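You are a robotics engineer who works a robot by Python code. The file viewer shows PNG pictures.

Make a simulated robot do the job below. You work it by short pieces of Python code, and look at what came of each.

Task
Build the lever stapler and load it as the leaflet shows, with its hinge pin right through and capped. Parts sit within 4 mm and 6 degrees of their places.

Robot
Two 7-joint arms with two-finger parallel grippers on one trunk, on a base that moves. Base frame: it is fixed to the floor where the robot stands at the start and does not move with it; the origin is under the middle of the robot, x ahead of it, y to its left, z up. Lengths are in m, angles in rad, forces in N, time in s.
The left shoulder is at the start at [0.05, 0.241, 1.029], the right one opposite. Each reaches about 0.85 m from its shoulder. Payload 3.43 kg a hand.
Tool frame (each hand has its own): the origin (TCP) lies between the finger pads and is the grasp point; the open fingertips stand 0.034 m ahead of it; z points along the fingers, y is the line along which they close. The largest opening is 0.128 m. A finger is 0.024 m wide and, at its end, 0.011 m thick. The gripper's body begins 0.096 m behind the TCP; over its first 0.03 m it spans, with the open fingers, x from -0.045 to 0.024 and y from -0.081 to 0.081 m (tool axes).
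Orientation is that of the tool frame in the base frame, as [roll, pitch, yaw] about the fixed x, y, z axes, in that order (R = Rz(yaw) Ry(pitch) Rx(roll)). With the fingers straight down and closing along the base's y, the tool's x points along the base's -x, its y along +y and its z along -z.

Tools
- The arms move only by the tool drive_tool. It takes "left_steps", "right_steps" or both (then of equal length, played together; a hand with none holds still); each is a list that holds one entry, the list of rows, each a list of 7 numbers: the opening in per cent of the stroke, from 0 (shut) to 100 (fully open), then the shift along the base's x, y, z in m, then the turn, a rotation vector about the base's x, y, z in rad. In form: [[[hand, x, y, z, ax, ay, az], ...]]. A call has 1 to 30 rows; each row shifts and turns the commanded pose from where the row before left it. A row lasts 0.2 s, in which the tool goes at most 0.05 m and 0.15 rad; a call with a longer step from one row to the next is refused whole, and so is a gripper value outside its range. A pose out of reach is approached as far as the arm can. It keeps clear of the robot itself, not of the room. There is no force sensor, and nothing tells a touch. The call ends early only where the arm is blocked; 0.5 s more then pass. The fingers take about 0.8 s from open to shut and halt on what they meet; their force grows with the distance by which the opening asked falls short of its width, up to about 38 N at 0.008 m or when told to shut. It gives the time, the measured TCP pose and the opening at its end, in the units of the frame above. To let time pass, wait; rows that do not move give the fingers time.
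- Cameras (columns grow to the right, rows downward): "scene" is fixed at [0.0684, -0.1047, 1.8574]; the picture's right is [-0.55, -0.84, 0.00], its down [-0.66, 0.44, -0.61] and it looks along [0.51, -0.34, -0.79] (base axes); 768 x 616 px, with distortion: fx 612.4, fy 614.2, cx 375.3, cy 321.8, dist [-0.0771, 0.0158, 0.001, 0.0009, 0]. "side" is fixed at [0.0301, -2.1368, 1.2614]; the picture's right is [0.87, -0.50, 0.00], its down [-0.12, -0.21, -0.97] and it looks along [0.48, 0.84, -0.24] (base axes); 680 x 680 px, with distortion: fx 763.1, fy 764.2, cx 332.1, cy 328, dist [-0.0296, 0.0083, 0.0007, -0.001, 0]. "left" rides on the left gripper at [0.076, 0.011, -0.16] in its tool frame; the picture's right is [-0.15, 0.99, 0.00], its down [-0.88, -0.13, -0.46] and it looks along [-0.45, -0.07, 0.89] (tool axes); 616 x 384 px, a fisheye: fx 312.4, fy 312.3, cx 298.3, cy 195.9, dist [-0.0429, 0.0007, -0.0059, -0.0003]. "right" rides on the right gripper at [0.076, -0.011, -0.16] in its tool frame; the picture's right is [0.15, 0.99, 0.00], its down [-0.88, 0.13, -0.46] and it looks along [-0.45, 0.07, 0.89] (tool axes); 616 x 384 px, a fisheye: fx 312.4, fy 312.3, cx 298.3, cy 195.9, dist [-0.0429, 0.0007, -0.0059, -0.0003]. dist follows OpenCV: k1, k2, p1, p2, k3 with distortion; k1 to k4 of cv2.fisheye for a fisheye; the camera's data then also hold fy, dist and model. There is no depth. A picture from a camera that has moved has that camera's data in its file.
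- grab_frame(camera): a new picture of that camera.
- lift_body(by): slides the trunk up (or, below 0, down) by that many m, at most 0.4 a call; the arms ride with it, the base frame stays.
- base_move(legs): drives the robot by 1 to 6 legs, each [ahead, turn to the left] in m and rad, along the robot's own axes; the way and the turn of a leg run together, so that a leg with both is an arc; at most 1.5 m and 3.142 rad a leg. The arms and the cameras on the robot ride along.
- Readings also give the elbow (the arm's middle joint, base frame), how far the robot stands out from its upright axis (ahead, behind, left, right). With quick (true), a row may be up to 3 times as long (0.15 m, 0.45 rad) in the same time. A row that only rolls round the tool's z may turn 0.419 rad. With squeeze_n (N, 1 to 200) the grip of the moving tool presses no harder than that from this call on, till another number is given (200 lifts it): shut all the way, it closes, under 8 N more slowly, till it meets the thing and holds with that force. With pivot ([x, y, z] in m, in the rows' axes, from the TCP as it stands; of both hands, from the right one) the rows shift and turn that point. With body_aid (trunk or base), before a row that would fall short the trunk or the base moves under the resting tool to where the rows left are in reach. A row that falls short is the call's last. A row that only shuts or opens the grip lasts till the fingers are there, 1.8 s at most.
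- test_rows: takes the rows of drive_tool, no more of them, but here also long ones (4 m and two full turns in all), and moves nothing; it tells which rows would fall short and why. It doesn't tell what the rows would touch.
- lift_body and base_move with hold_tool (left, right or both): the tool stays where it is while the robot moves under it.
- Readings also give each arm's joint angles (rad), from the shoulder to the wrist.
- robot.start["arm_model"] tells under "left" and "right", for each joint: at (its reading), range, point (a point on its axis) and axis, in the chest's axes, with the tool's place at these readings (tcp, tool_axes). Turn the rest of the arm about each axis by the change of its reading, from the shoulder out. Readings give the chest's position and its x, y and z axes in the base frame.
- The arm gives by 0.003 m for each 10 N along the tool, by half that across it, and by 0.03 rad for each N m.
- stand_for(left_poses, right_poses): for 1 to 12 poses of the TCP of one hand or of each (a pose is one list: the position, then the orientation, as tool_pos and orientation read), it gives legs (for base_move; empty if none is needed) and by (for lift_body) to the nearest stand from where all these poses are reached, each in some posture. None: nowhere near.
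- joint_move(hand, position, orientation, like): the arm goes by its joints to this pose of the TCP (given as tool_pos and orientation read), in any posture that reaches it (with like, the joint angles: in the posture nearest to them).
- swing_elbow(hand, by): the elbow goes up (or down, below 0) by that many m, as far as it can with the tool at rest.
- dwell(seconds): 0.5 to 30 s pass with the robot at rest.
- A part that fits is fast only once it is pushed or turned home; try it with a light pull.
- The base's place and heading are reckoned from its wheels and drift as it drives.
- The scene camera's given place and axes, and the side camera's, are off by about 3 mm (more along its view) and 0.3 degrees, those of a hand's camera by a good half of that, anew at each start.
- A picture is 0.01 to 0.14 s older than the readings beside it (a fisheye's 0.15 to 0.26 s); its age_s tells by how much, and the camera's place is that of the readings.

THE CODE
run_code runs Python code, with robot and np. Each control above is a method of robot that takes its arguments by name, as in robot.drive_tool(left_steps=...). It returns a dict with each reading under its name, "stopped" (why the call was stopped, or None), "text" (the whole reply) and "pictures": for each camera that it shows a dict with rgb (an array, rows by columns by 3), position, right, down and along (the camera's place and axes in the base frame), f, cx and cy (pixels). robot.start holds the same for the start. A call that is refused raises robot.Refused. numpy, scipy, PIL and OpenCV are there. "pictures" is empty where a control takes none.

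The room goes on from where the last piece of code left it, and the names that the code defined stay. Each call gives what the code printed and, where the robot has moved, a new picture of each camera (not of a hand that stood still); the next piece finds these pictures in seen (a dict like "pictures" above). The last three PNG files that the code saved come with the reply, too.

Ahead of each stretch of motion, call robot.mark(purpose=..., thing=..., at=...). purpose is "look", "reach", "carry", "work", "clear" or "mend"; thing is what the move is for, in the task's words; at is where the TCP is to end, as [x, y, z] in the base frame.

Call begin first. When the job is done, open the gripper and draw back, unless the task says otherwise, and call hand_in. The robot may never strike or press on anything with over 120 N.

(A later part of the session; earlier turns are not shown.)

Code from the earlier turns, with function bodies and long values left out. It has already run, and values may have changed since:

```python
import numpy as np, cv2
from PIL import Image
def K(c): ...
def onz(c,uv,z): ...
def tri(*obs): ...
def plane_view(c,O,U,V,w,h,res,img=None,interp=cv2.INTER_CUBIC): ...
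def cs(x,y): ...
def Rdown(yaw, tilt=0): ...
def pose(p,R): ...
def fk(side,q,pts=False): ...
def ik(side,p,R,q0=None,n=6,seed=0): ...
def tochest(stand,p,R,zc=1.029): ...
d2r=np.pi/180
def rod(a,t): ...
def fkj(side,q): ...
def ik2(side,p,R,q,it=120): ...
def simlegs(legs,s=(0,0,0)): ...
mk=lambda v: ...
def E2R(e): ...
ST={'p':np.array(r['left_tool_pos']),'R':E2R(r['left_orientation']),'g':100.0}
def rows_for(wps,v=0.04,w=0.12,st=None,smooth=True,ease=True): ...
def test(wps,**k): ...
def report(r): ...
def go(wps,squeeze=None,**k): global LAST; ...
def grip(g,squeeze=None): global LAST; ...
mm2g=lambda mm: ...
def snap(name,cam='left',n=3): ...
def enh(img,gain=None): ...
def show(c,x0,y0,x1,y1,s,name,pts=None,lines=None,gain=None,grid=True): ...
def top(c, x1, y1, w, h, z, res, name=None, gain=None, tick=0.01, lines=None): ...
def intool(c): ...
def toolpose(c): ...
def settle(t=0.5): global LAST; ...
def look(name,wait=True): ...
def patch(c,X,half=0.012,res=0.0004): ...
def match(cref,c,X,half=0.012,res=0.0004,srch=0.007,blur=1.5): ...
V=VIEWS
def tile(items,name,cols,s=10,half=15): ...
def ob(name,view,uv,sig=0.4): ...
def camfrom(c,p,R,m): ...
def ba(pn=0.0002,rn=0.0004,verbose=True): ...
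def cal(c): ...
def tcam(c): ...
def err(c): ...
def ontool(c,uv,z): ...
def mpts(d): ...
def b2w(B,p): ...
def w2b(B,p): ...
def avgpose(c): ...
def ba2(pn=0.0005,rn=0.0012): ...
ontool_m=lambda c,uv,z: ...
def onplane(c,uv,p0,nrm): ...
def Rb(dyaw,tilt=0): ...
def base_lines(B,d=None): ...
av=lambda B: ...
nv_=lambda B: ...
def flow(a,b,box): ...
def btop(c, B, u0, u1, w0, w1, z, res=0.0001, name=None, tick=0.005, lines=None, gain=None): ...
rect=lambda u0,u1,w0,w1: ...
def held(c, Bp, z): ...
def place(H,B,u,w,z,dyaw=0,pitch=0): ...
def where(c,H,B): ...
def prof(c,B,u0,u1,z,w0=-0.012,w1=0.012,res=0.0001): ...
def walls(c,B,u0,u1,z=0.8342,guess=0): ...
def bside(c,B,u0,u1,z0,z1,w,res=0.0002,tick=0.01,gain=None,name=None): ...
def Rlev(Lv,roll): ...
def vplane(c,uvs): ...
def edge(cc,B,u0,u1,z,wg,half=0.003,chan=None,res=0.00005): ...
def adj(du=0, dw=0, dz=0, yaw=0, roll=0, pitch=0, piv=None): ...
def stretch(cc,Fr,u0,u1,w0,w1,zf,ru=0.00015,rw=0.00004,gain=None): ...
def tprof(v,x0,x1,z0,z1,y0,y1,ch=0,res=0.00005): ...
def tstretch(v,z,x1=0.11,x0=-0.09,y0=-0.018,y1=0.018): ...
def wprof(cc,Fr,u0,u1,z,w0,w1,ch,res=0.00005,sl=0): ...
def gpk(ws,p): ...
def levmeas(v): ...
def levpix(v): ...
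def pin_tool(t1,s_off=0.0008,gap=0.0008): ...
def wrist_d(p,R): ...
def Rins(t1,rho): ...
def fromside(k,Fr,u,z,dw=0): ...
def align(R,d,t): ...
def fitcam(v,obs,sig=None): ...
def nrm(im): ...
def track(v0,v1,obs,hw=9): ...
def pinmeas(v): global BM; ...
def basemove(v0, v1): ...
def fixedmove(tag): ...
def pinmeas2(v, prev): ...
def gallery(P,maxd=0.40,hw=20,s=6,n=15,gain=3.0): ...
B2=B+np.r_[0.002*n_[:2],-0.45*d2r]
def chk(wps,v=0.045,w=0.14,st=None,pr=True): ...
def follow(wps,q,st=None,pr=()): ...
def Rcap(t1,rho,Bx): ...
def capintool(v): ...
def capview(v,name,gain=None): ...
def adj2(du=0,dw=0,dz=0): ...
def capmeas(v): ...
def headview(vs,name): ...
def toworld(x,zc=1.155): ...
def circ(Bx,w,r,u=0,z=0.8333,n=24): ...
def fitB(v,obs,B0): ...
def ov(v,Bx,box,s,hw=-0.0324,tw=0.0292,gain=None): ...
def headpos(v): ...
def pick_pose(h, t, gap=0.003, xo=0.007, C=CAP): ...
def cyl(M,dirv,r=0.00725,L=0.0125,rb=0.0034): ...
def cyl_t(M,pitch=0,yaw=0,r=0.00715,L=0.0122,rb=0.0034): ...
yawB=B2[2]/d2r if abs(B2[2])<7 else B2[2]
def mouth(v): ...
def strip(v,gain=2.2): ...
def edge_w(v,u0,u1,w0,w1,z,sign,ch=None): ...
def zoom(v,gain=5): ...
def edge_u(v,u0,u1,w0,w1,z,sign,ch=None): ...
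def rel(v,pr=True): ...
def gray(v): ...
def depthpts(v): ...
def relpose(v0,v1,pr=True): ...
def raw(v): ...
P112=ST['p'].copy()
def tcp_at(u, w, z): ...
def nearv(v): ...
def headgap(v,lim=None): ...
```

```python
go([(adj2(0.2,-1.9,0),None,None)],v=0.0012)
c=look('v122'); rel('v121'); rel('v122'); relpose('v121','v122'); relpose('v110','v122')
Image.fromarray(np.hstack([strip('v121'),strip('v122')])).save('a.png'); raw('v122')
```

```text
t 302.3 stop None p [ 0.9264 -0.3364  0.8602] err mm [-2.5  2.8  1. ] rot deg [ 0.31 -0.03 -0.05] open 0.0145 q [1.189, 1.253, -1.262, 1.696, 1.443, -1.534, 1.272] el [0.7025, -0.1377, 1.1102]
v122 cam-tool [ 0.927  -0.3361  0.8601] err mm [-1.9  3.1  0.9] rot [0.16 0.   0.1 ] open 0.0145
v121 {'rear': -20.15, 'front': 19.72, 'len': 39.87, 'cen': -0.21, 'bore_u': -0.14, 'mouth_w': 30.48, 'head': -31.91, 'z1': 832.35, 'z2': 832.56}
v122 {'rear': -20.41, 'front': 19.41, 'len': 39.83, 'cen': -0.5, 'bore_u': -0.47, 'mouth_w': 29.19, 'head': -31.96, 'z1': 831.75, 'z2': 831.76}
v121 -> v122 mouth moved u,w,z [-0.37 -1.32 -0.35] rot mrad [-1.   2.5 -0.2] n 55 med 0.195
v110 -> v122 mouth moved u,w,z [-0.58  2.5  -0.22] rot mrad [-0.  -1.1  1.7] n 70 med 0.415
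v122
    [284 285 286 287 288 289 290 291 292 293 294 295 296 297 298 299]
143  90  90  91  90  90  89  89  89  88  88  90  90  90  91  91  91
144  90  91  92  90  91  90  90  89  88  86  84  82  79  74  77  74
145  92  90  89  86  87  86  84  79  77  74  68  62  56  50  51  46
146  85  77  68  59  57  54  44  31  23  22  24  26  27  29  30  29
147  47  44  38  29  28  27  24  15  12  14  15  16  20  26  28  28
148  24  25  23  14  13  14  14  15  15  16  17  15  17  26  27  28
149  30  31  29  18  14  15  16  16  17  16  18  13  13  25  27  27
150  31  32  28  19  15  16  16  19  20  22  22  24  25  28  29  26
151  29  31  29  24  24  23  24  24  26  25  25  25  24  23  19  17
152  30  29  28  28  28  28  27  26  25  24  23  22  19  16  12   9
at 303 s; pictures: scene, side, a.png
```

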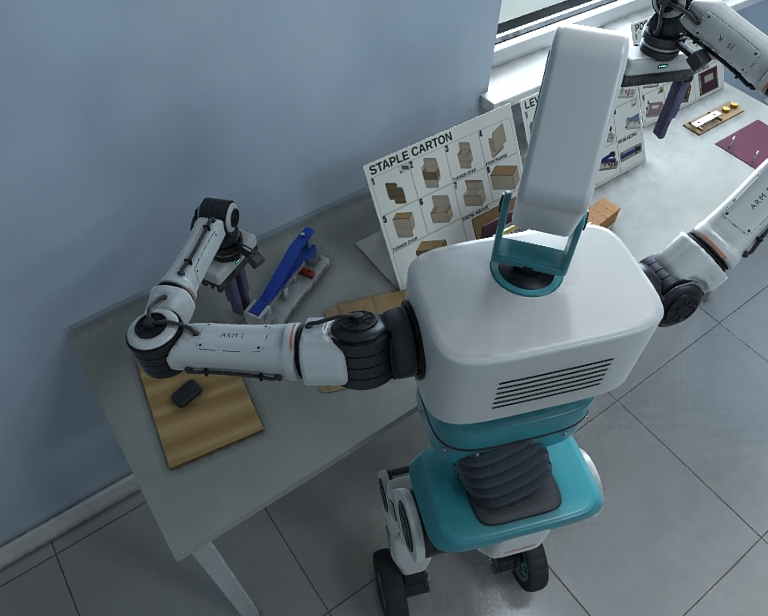

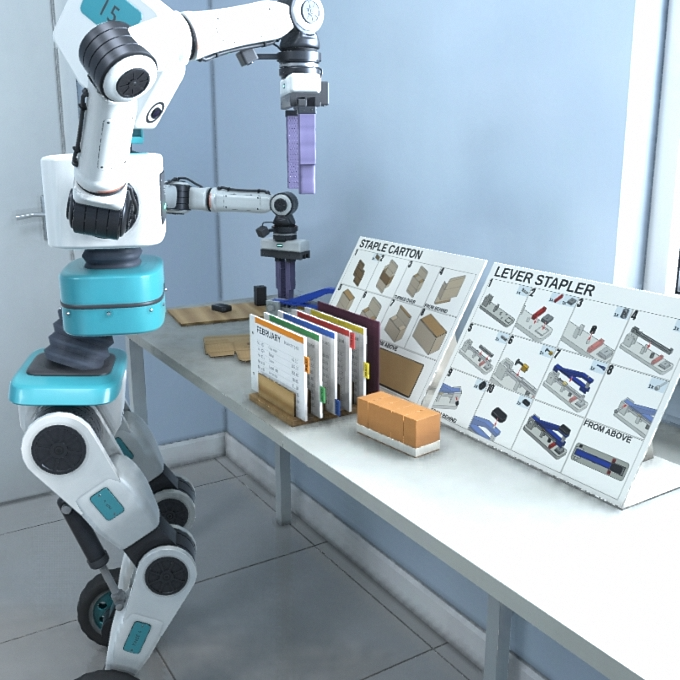

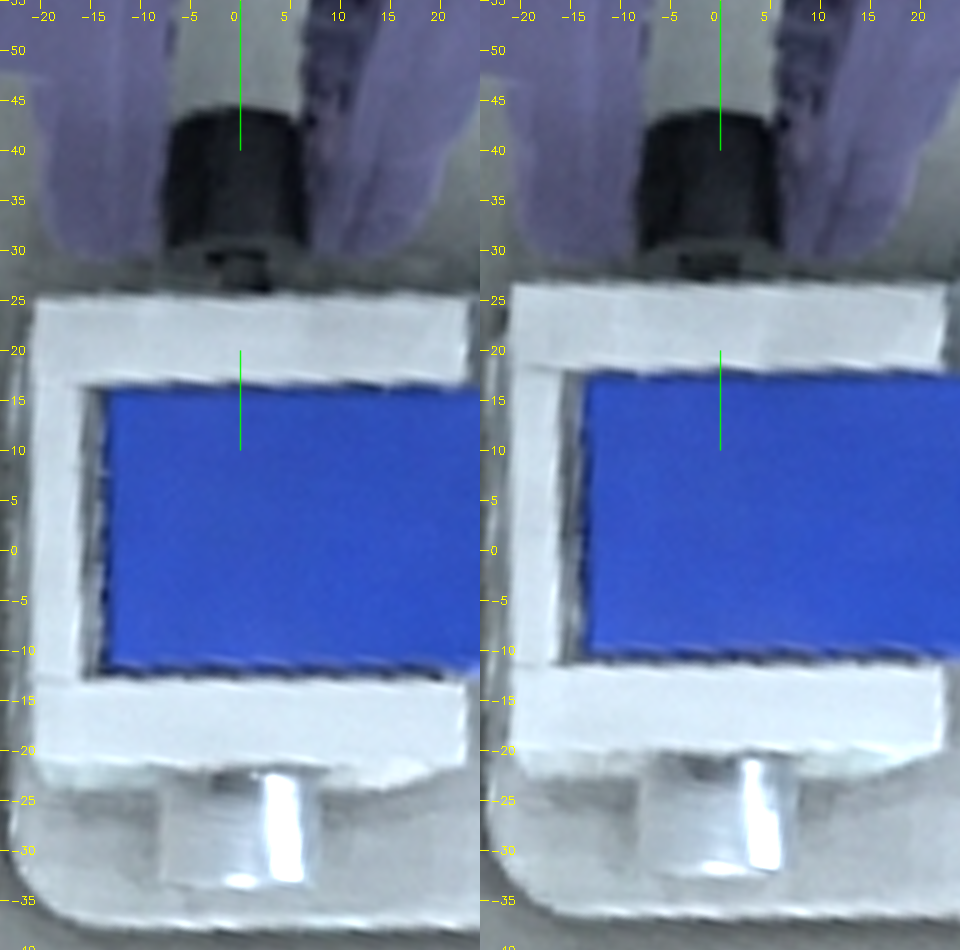

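```python
go([(adj2(0.2,-3.0,0.05),None,None)],v=0.0012)
c=look('v123'); rel('v122'); rel('v123'); relpose('v122','v123'); relpose('v110','v123')
Image.fromarray(np.hstack([strip('v122'),strip('v123')])).save('a.png')
```

```text
t 303.7 stop None p [ 0.9228 -0.3395  0.8597] err mm [-3.5  1.3  0.4] rot deg [ 0.31 -0.03 -0.05] open 0.0145 q [1.187, 1.255, -1.262, 1.71, 1.443, -1.534, 1.285] el [0.6999, -0.1399, 1.1119]
v123 cam-tool [ 0.924  -0.3385  0.8613] err mm [-2.4  2.3  2.1] rot [ 0.29 -0.08  0.14] open 0.0145
v122 {'rear': -20.41, 'front': 19.41, 'len': 39.83, 'cen': -0.5, 'bore_u': -0.47, 'mouth_w': 29.19, 'head': -31.96, 'z1': 831.75, 'z2': 831.76}
v123 {'rear': -20.39, 'front': 19.65, 'len': 40.04, 'cen': -0.37, 'bore_u': 0.05, 'mouth_w': 25.52, 'head': -32.82, 'z1': 832.98, 'z2': 831.26}
v122 -> v123 mouth moved u,w,z [ 0.93 -3.21 -0.18] rot mrad [-0.2  3.6 -1.5] n 63 med 0.416
v110 -> v123 mouth moved u,w,z [ 0.12 -0.64  0.  ] rot mrad [-0.5  1.6 -0.6] n 70 med 0.208
at 304 s; pictures: scene, side, a.png
```

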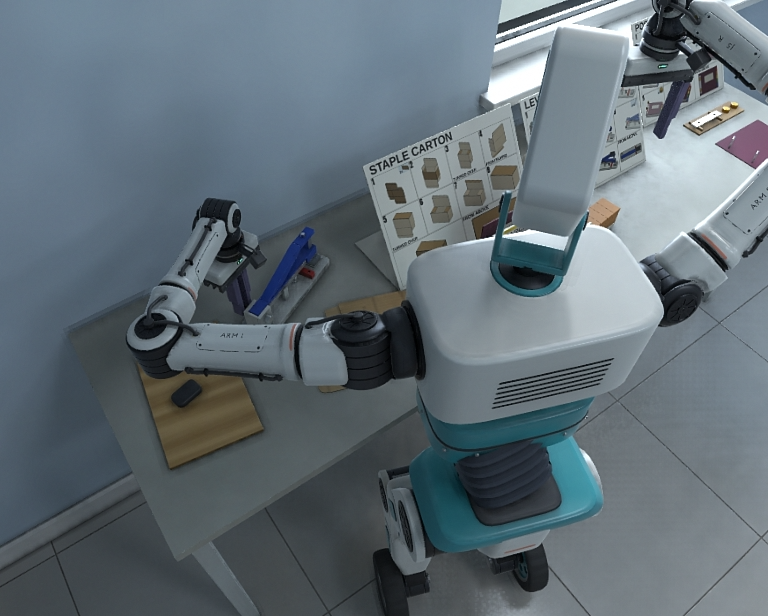

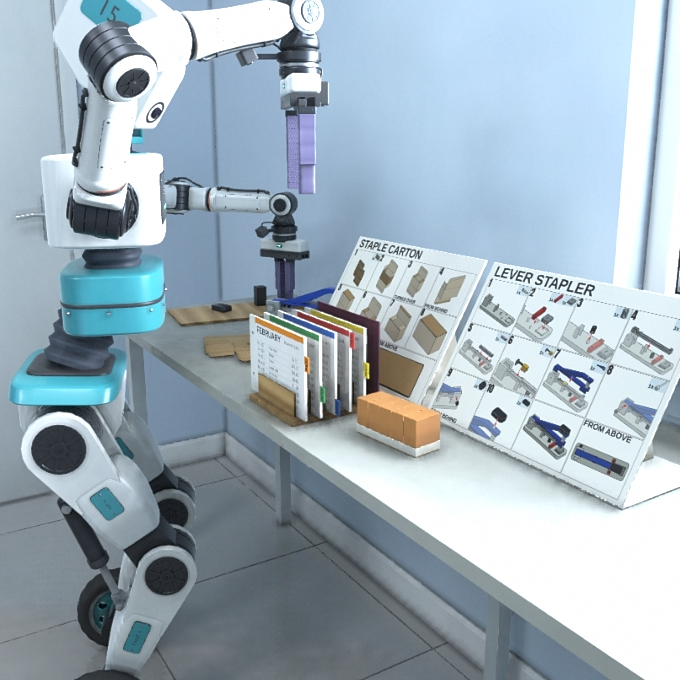

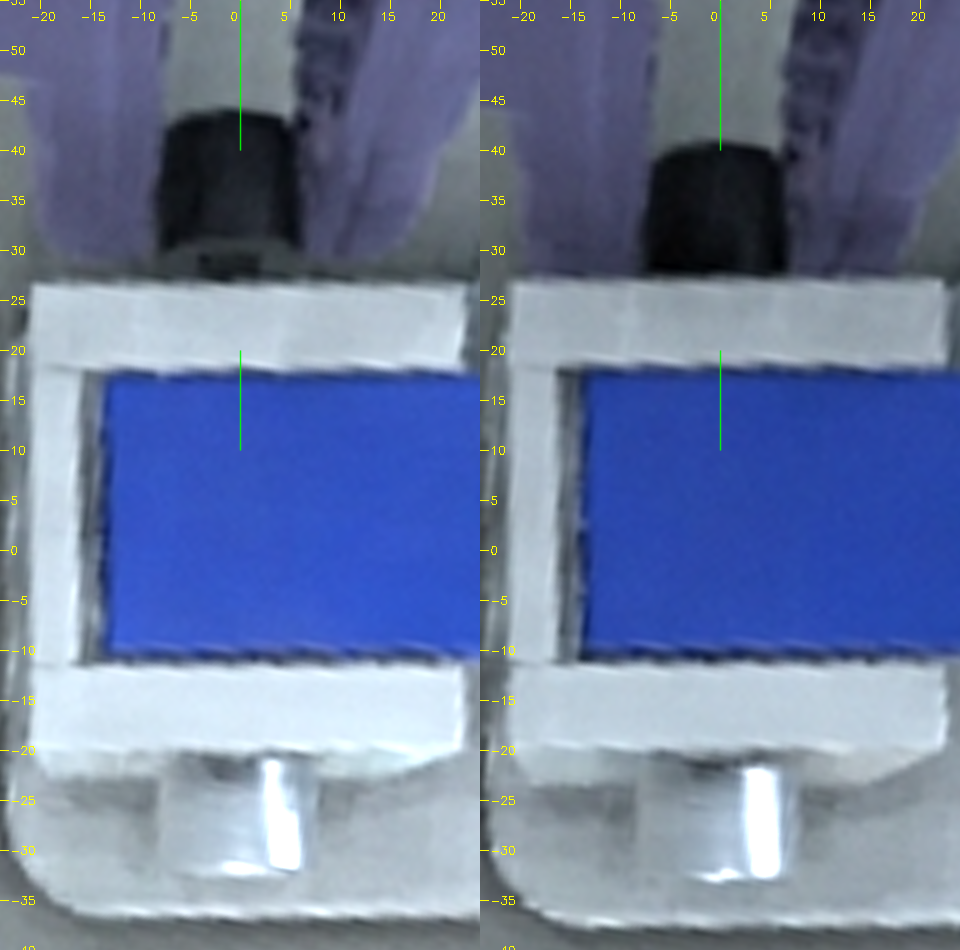

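```python
go([(adj2(-0.05,-1.9,-0.05),None,None)],v=0.0012)
c=look('v124'); rel('v123'); rel('v124'); relpose('v123','v124'); relpose('v111','v124')
Image.fromarray(np.hstack([strip('v123'),strip('v124')])).save('a.png')
```

```text
t 305.3 stop None p [ 0.9213 -0.3404  0.8594] err mm [-3.3  1.2  0.2] rot deg [ 0.31 -0.03 -0.05] open 0.0145 q [1.183, 1.258, -1.262, 1.717, 1.443, -1.531, 1.29] el [0.6999, -0.1399, 1.1119]
v124 cam-tool [ 0.9229 -0.3399  0.8595] err mm [-1.8  1.7  0.3] rot [ 0.21 -0.04  0.08] open 0.0145
v123 {'rear': -20.39, 'front': 19.65, 'len': 40.04, 'cen': -0.37, 'bore_u': 0.05, 'mouth_w': 25.52, 'head': -32.82, 'z1': 832.98, 'z2': 831.26}
v124 {'rear': -19.78, 'front': 20.34, 'len': 40.12, 'cen': 0.28, 'bore_u': 0.14, 'mouth_w': 23.87, 'head': -32.57, 'z1': 831.21, 'z2': 831.46}
v123 -> v124 mouth moved u,w,z [-0.25 -1.81 -0.31] rot mrad [-0.8  1.8 -0.6] n 62 med 0.335
v111 -> v124 mouth moved u,w,z [ 0.02 -0.62 -0.44] rot mrad [-0.5  2.5 -0.8] n 64 med 0.241
at 306 s; pictures: scene, side, a.png
```

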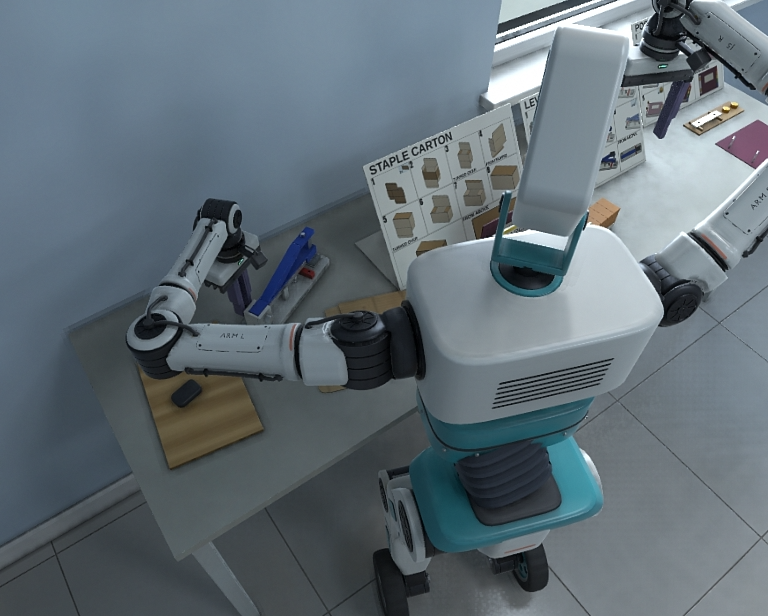

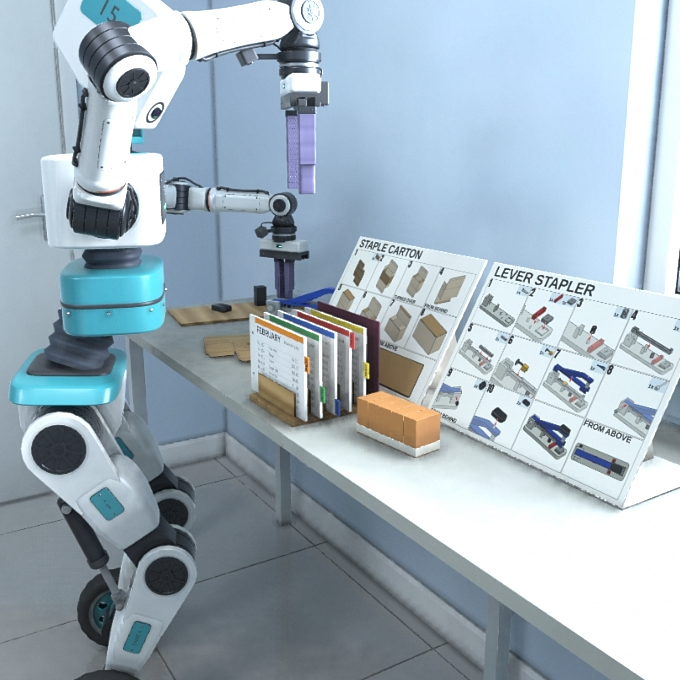

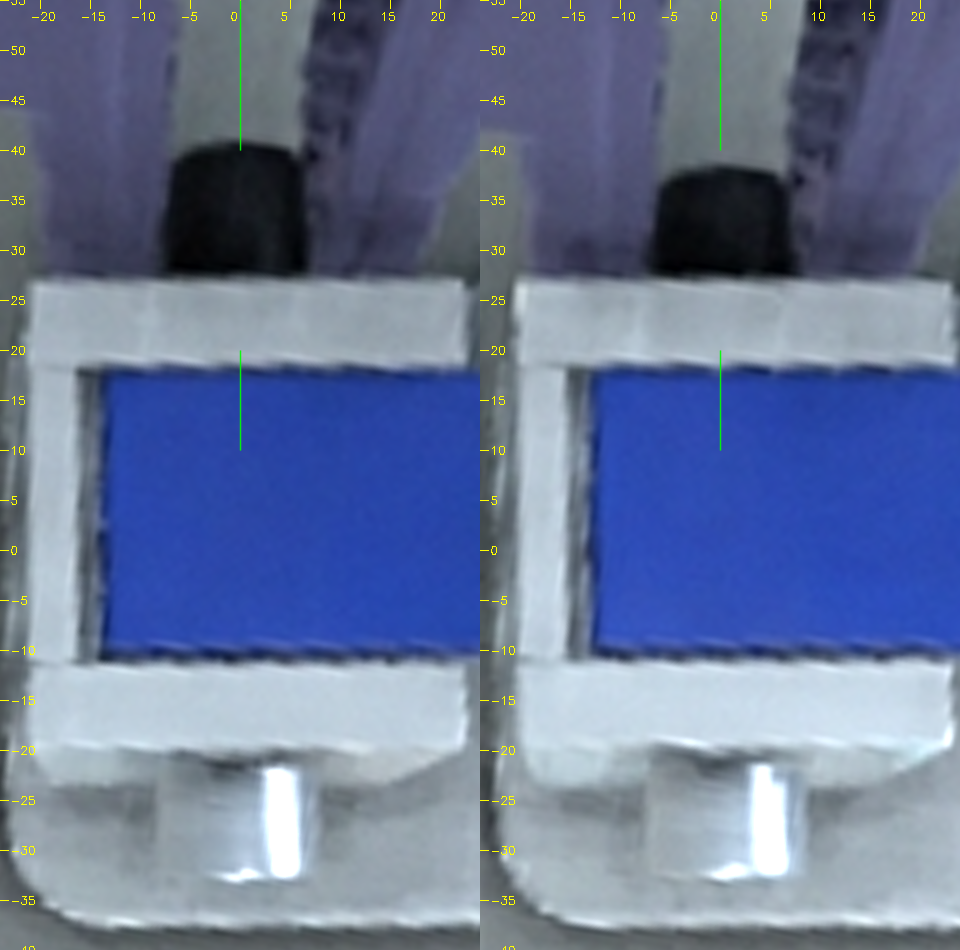

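```python
go([(adj2(-0.05,-2.3,0.05),None,None)],v=0.0012)
c=look('v125'); rel('v124'); rel('v125'); relpose('v124','v125')
Image.fromarray(np.hstack([strip('v124'),strip('v125')])).save('a.png')
```

```text
t 306.5 stop None p [ 0.9207 -0.3412  0.8599] err mm [-1.9  1.5  0.6] rot deg [ 0.24 -0.26  0.07] open 0.0145 q [1.183, 1.26, -1.26, 1.726, 1.442, -1.532, 1.297] el [0.6998, -0.1366, 1.1118]
v125 cam-tool [ 0.9214 -0.3403  0.8603] err mm [-1.2  2.4  1.1] rot [ 0.32 -0.15  0.08] open 0.0145
v124 {'rear': -19.78, 'front': 20.34, 'len': 40.12, 'cen': 0.28, 'bore_u': 0.14, 'mouth_w': 23.87, 'head': -32.57, 'z1': 831.21, 'z2': 831.46}
v125 {'rear': -20.11, 'front': 19.91, 'len': 40.02, 'cen': -0.1, 'bore_u': 0.14, 'mouth_w': 22.31, 'head': -32.79, 'z1': 831.97, 'z2': 831.42}
v124 -> v125 mouth moved u,w,z [ 0.01 -1.39  0.3 ] rot mrad [0.9 0.  0.1] n 67 med 0.249
at 307 s; pictures: scene, side, a.png
```

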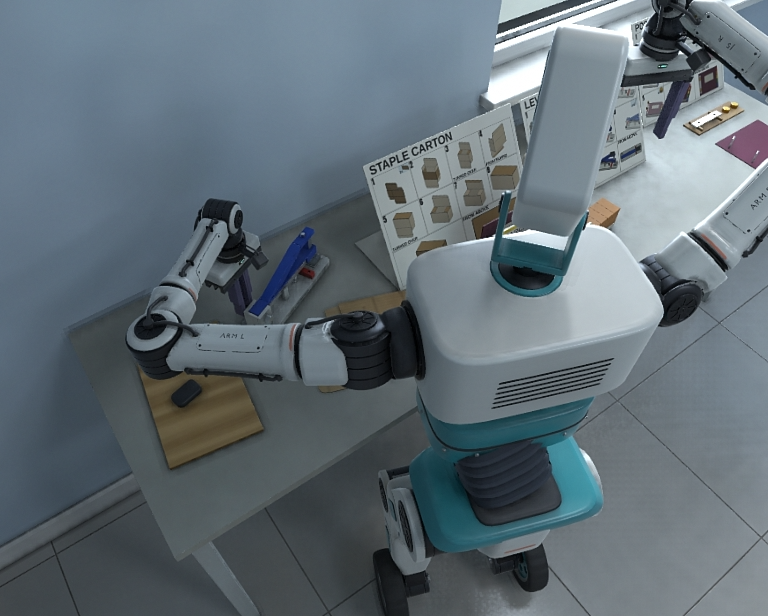

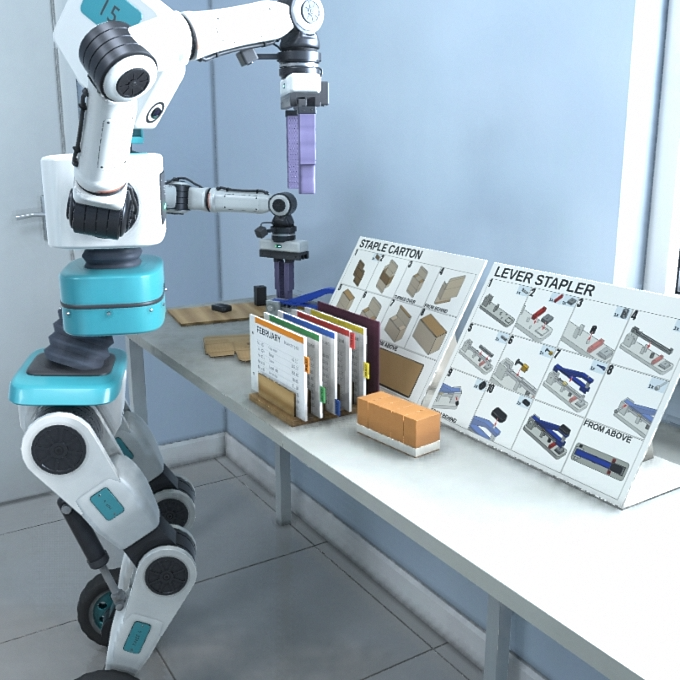

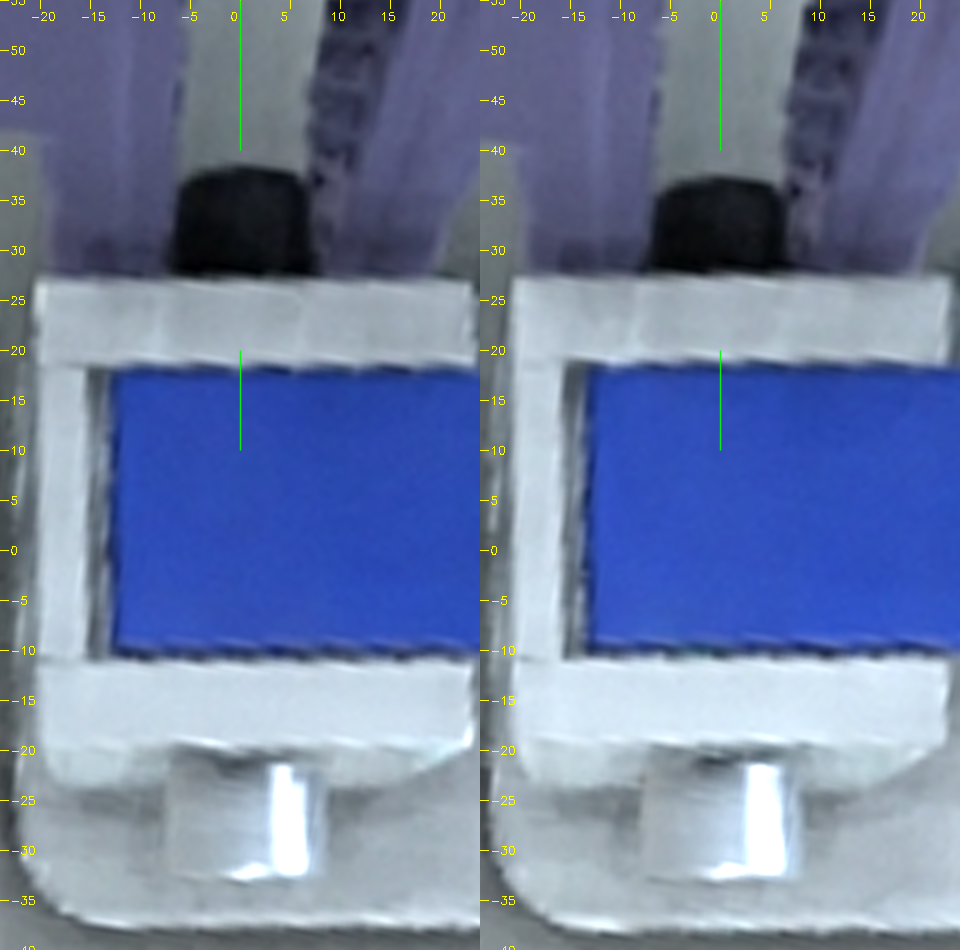

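```python
robot.mark(purpose='clear', thing='cap', at=[float(x) for x in ST['p']+[0,0,0.04]])
grip(mm2g(28),squeeze=200)
c=look('v126'); rel('v125'); rel('v126')
Image.fromarray(np.hstack([strip('v125'),strip('v126')])).save('a.png')
```

```text
t 307.8 stop None p [ 0.9201 -0.3434  0.8589] err mm [-2.5 -0.7 -0.4] rot deg [ 0.39 -0.18 -0.05] open 0.028 q [1.183, 1.258, -1.262, 1.728, 1.44, -1.534, 1.3] el [0.6999, -0.1402, 1.1153]
v126 cam-tool [ 0.9192 -0.34    0.8612] err mm [-3.3  2.7  1.9] rot [ 0.38 -0.07  0.09] open 0.028
v125 {'rear': -20.11, 'front': 19.91, 'len': 40.02, 'cen': -0.1, 'bore_u': 0.14, 'mouth_w': 22.31, 'head': -32.79, 'z1': 831.97, 'z2': 831.42}
v126 {'rear': -21.93, 'front': 18.07, 'len': 40.0, 'cen': -1.93, 'bore_u': 0.71, 'mouth_w': 21.04, 'head': -32.83, 'z1': 832.8, 'z2': 830.52}
at 308 s; pictures: scene, left, side, a.png
```

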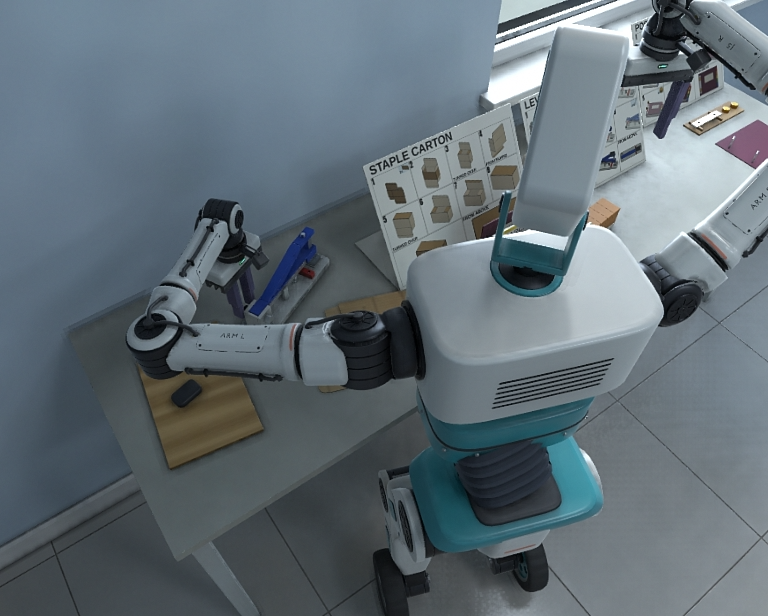

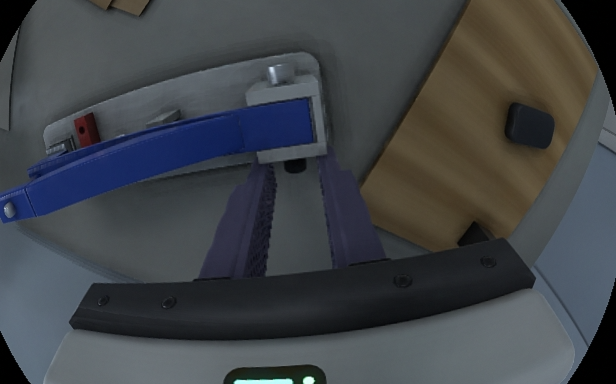

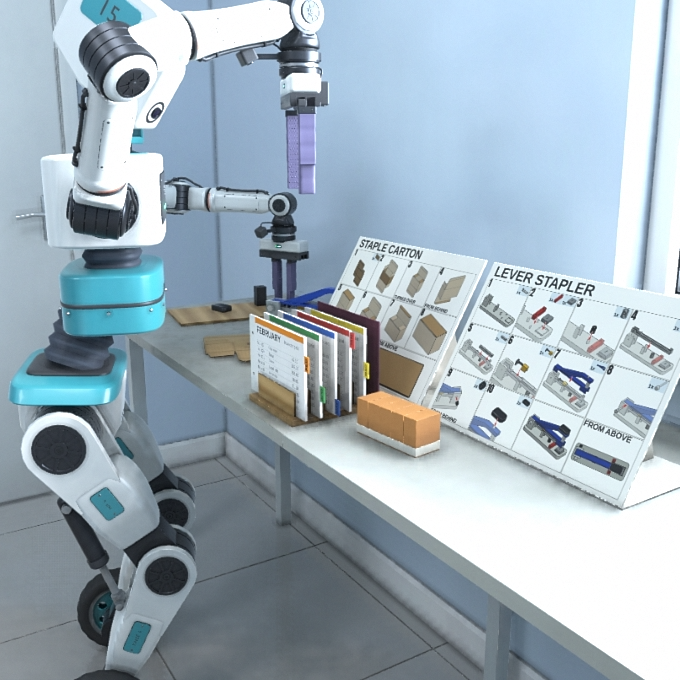

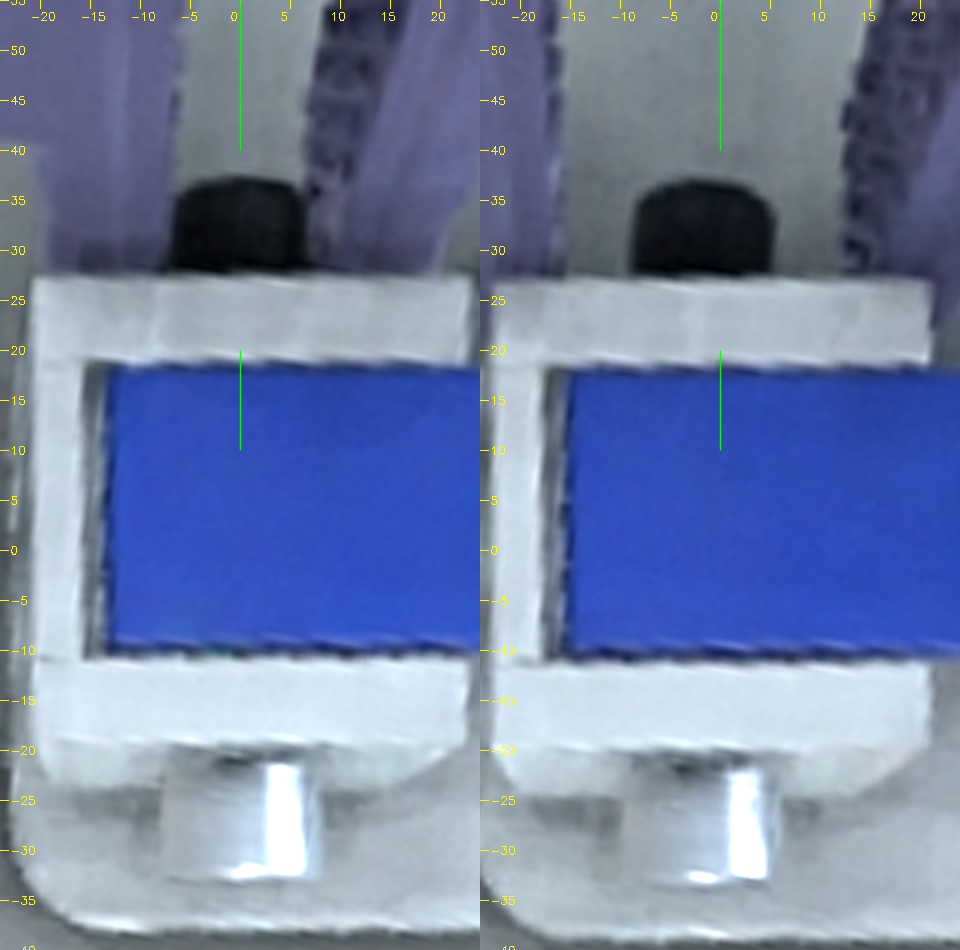

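```python
RPn=Rdown(yawB*d2r,0)
pPn=b2w(B2,[0.0,0.0008,0.857])-np.array([-0.0012,0.001,0])
wps=[(adj2(0,4,8),None,None),(adj2(0,3,44),Rdown((yawB+85)*d2r,0),mm2g(32)),(b2w(B2,[-0.002,0.018,0.912]),Rdown((yawB+45)*d2r,0),mm2g(62)),(pPn+[0,0,0.048],Rdown((yawB+4)*d2r,0),mm2g(88)),(pPn+[0,0,0.025],RPn,mm2g(88)),(pPn,RPn,mm2g(84))]
chk(wps,v=0.018,w=0.14)
robot.mark(purpose='reach', thing='cap and hinge pin', at=[float(x) for x in pPn])
go(wps,v=0.018,w=0.14)
c=look('v127'); print(w2b(B2,c['cp']),w2b(B2,c['tp']))
btop(cal('v127'),B2,-0.045,0.035,-0.055,0.055,0.8325,res=0.00012,gain=2.5,name='a.png');
```

```text
17 rows; wrist 0.394 0.431 | every row is in reach
t 312.1 stop None p [ 0.889  -0.3562  0.8579] err mm [-2.   1.8  0.9] rot deg [-0.12  0.11 -0.13] open 0.0835 q [1.199, 1.299, -1.3, 1.864, 1.452, -1.513, -0.171] el [0.6893, -0.1341, 1.113]
v127 cam-tool [ 0.8903 -0.3548  0.8582] err mm [-0.8  3.2  1.2] rot [-0.07  0.04  0.04] open 0.0835
[-0.0018  0.0022  0.8582] [-0.0011  0.0003  0.8582]
at 313 s; pictures: scene, left, side, a.png
```

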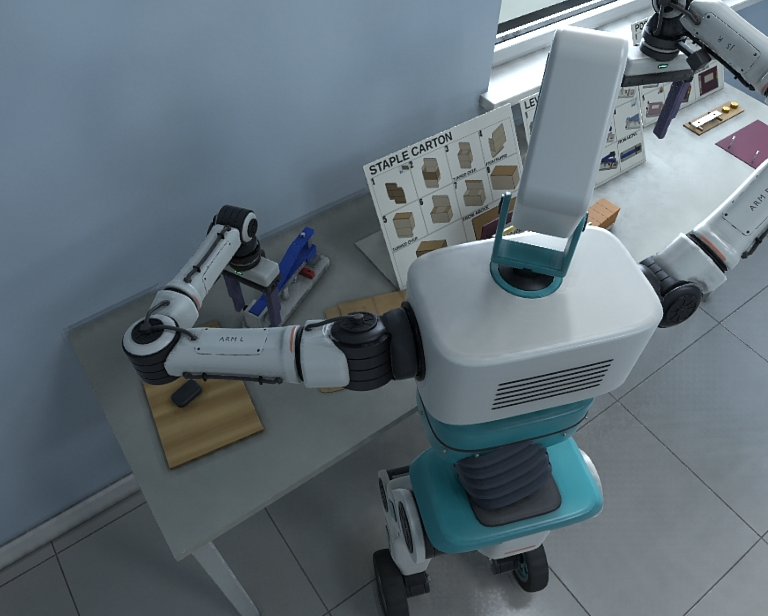

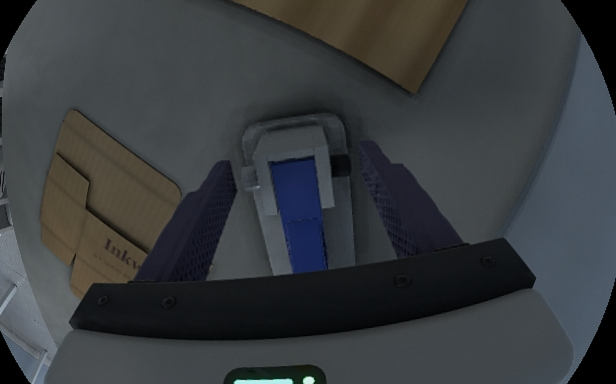

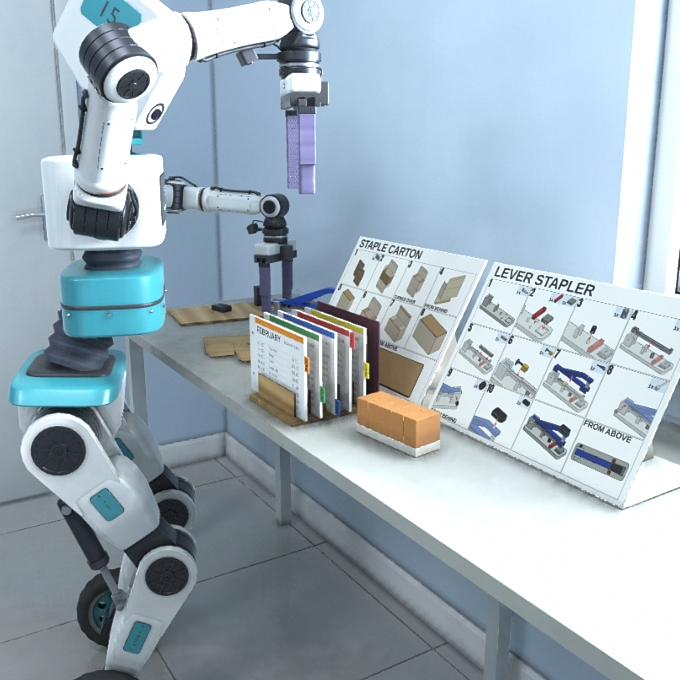

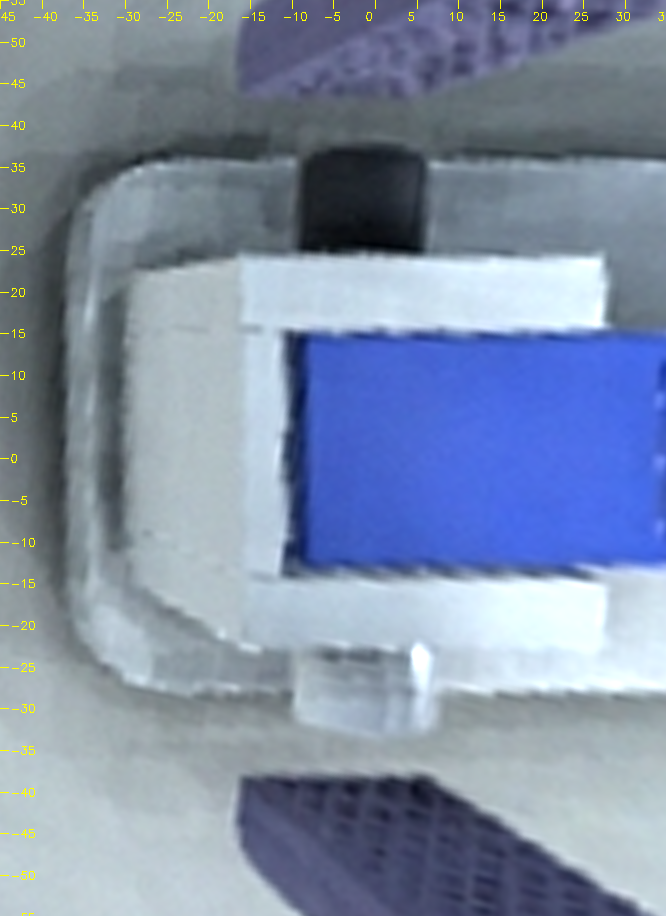

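```python
robot.mark(purpose='work', thing='cap and hinge pin', at=[float(x) for x in pPn])
grip(0,squeeze=30)
c=look('v128')
def pv(v): return btop(cal(v),B2,-0.025,0.03,-0.05,0.05,0.8325,res=0.00011,gain=2.5)
Image.fromarray(np.hstack([pv('v127'),pv('v128')])).save('a.png')
```

```text
t 317.8 stop None p [ 0.889  -0.3566  0.8583] err mm [-2.   1.4  1.3] rot deg [-0.01 -0.11 -0.13] open 0.0666 q [1.199, 1.3, -1.3, 1.866, 1.452, -1.513, -0.171] el [0.6922, -0.1301, 1.1122]
v128 cam-tool [ 0.8905 -0.3547  0.8585] err mm [-0.5  3.3  1.5] rot [-0.05 -0.05  0.06] open 0.0666
at 320 s; pictures: scene, left, side, a.png
```

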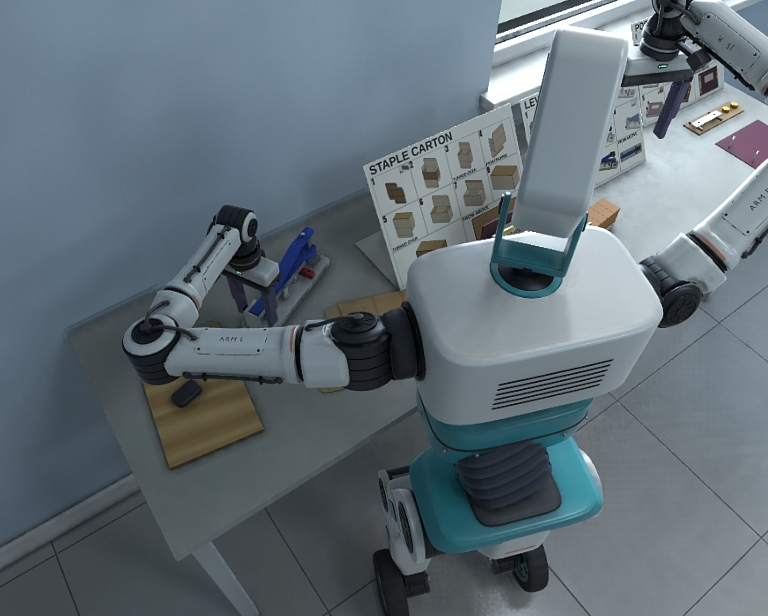

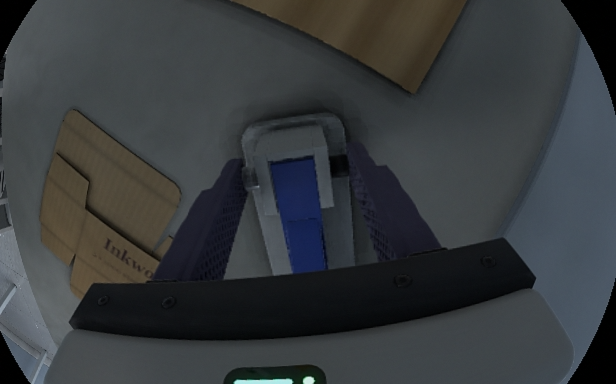

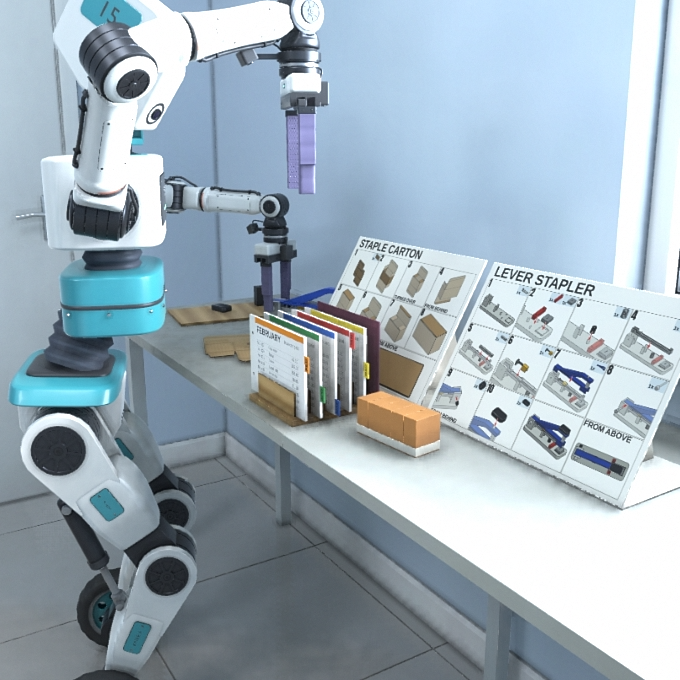

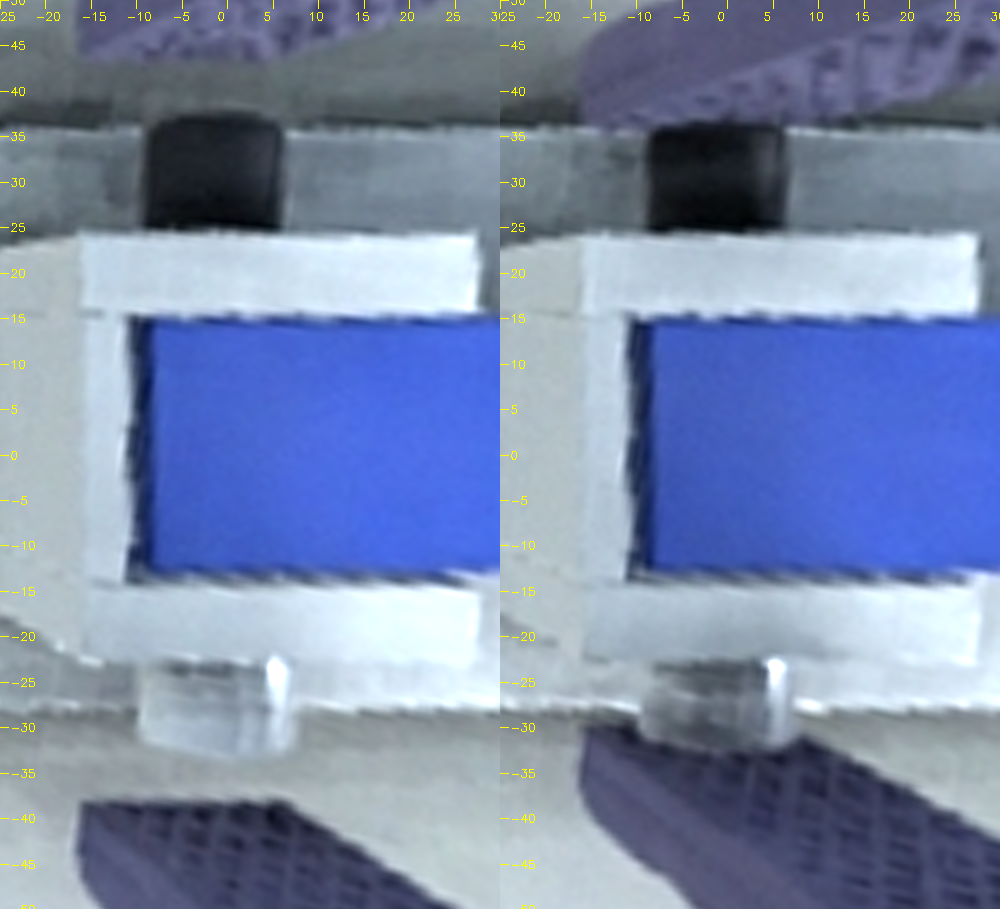

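```python
grip(0,squeeze=200)
c=look('v129')
print([k for k in V if not k.startswith('v')])
import glob,os
print(sorted(glob.glob('*.png'),key=os.path.getmtime)[:60])
sd=snap('sd15','side',n=8)
show(sd,430,255,680,510,4,'a.png',gain=1.0,grid=False);
```

```text
t 323.0 stop None p [ 0.889  -0.3566  0.8583] err mm [-2.   1.4  1.3] rot deg [-0.01 -0.11 -0.13] open 0.0665 q [1.199, 1.3, -1.3, 1.866, 1.452, -1.513, -0.169] el [0.6922, -0.1301, 1.1122]
v129 cam-tool [ 0.8894 -0.3567  0.8588] err mm [-1.6  1.3  1.8] rot [-0.01 -0.11 -0.02] open 0.0665
['s1', 'd1', 's2', 's3', 'sc1', 'sd1', 'sd2', 'sd3', 'sc2', 'sd4', 'sd5', 'sd6', 'sc3', 'sd7', 'sd8', 'sca', 'sda', 'scb', 'sdb', 'scc', 'sdc', 'sd9', 'sd10', 'sc4', 'sd11', 'sc5', 'r0', 'sd12', 'sc6', 'sd13', 'sc7', 'sd14']
['c.png', 't.png', 'b.png', 'a.png']
at 330 s; pictures: scene, side, a.png
```

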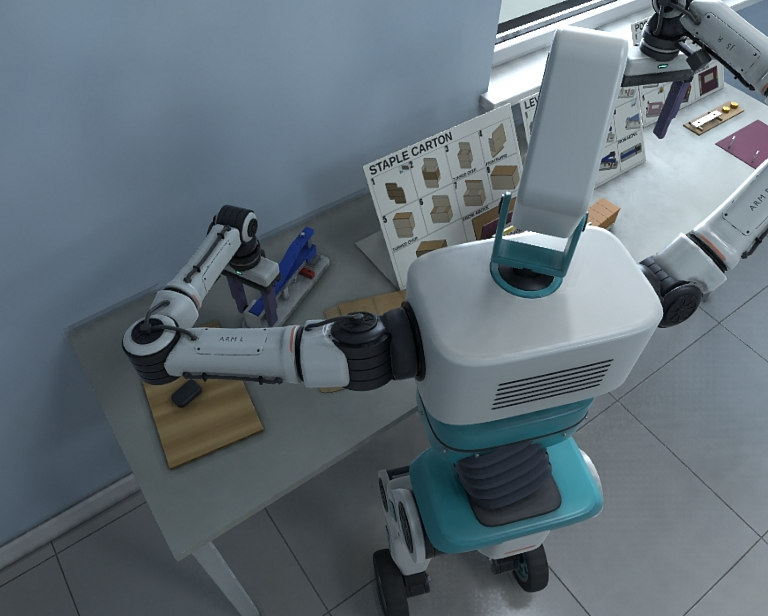

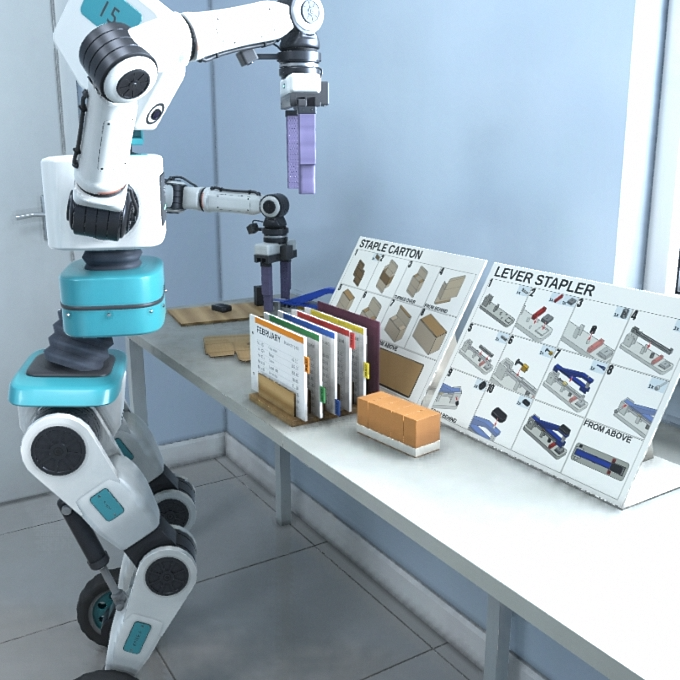

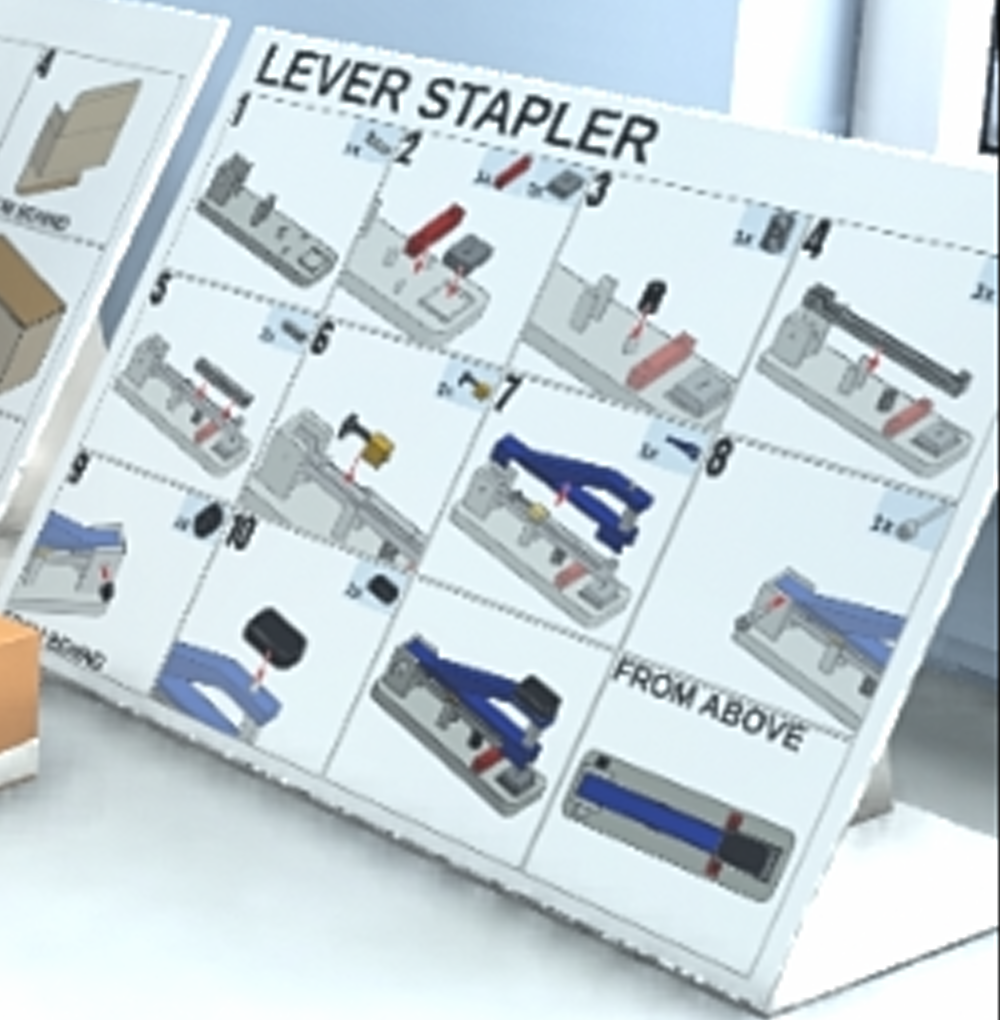

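```python
PAD0=np.array([0.821,-0.148,0.803]); PEG0=b2w(B2,[0.192,0,0.90])
Image.fromarray(gallery(PAD0,0.45,40,3,n=15,gain=3.0)).save('a.png')
print('peg')
Image.fromarray(gallery(PEG0,0.45,30,4,n=15,gain=2.0)).save('b.png')
```

```text
v65 0.188 [107.  58.] el 38 az 90
v64 0.188 [106.  58.] el 38 az 90
v63 0.2 [111.  40.] el 42 az 90
v14 0.204 [422. 135.] el 63 az -111
v18 0.204 [429.  80.] el 66 az -62
v8 0.217 [428. 184.] el 56 az -158
v44 0.22 [460.  40.] el 60 az -64
v37 0.223 [213. 206.] el 57 az 48
v17 0.231 [410.  73.] el 69 az -62
v30 0.234 [382. 232.] el 53 az 159
v13 0.243 [402. 114.] el 68 az -110
v43 0.245 [434.  35.] el 65 az -62
v36 0.25 [225. 186.] el 61 az 49
v80 0.251 [585. 116.] el 55 az -48
v88 0.251 [588. 131.] el 56 az -52
peg
v16 0.121 [346. 255.] el 51 az -146
v15 0.131 [344. 236.] el 55 az -145
v10 0.134 [244. 250.] el 52 az -176
v35 0.151 [303. 231.] el 56 az 112
v34 0.154 [302. 231.] el 56 az 112
v33 0.156 [300. 237.] el 55 az 111
v19 0.156 [182. 243.] el 49 az 167
v32 0.168 [300. 219.] el 58 az 111
v31 0.169 [300. 226.] el 57 az 111
v9 0.173 [180. 224.] el 52 az 163
v73 0.194 [579.  15.] el 34 az 153
v74 0.195 [578.  15.] el 34 az 154
v72 0.197 [577.  13.] el 34 az 154
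v1 0.202 [177. 192.] el 56 az 155
v75 0.228 [541.  36.] el 43 az 160
at 330 s; pictures: a.png, t.png, b.png
```

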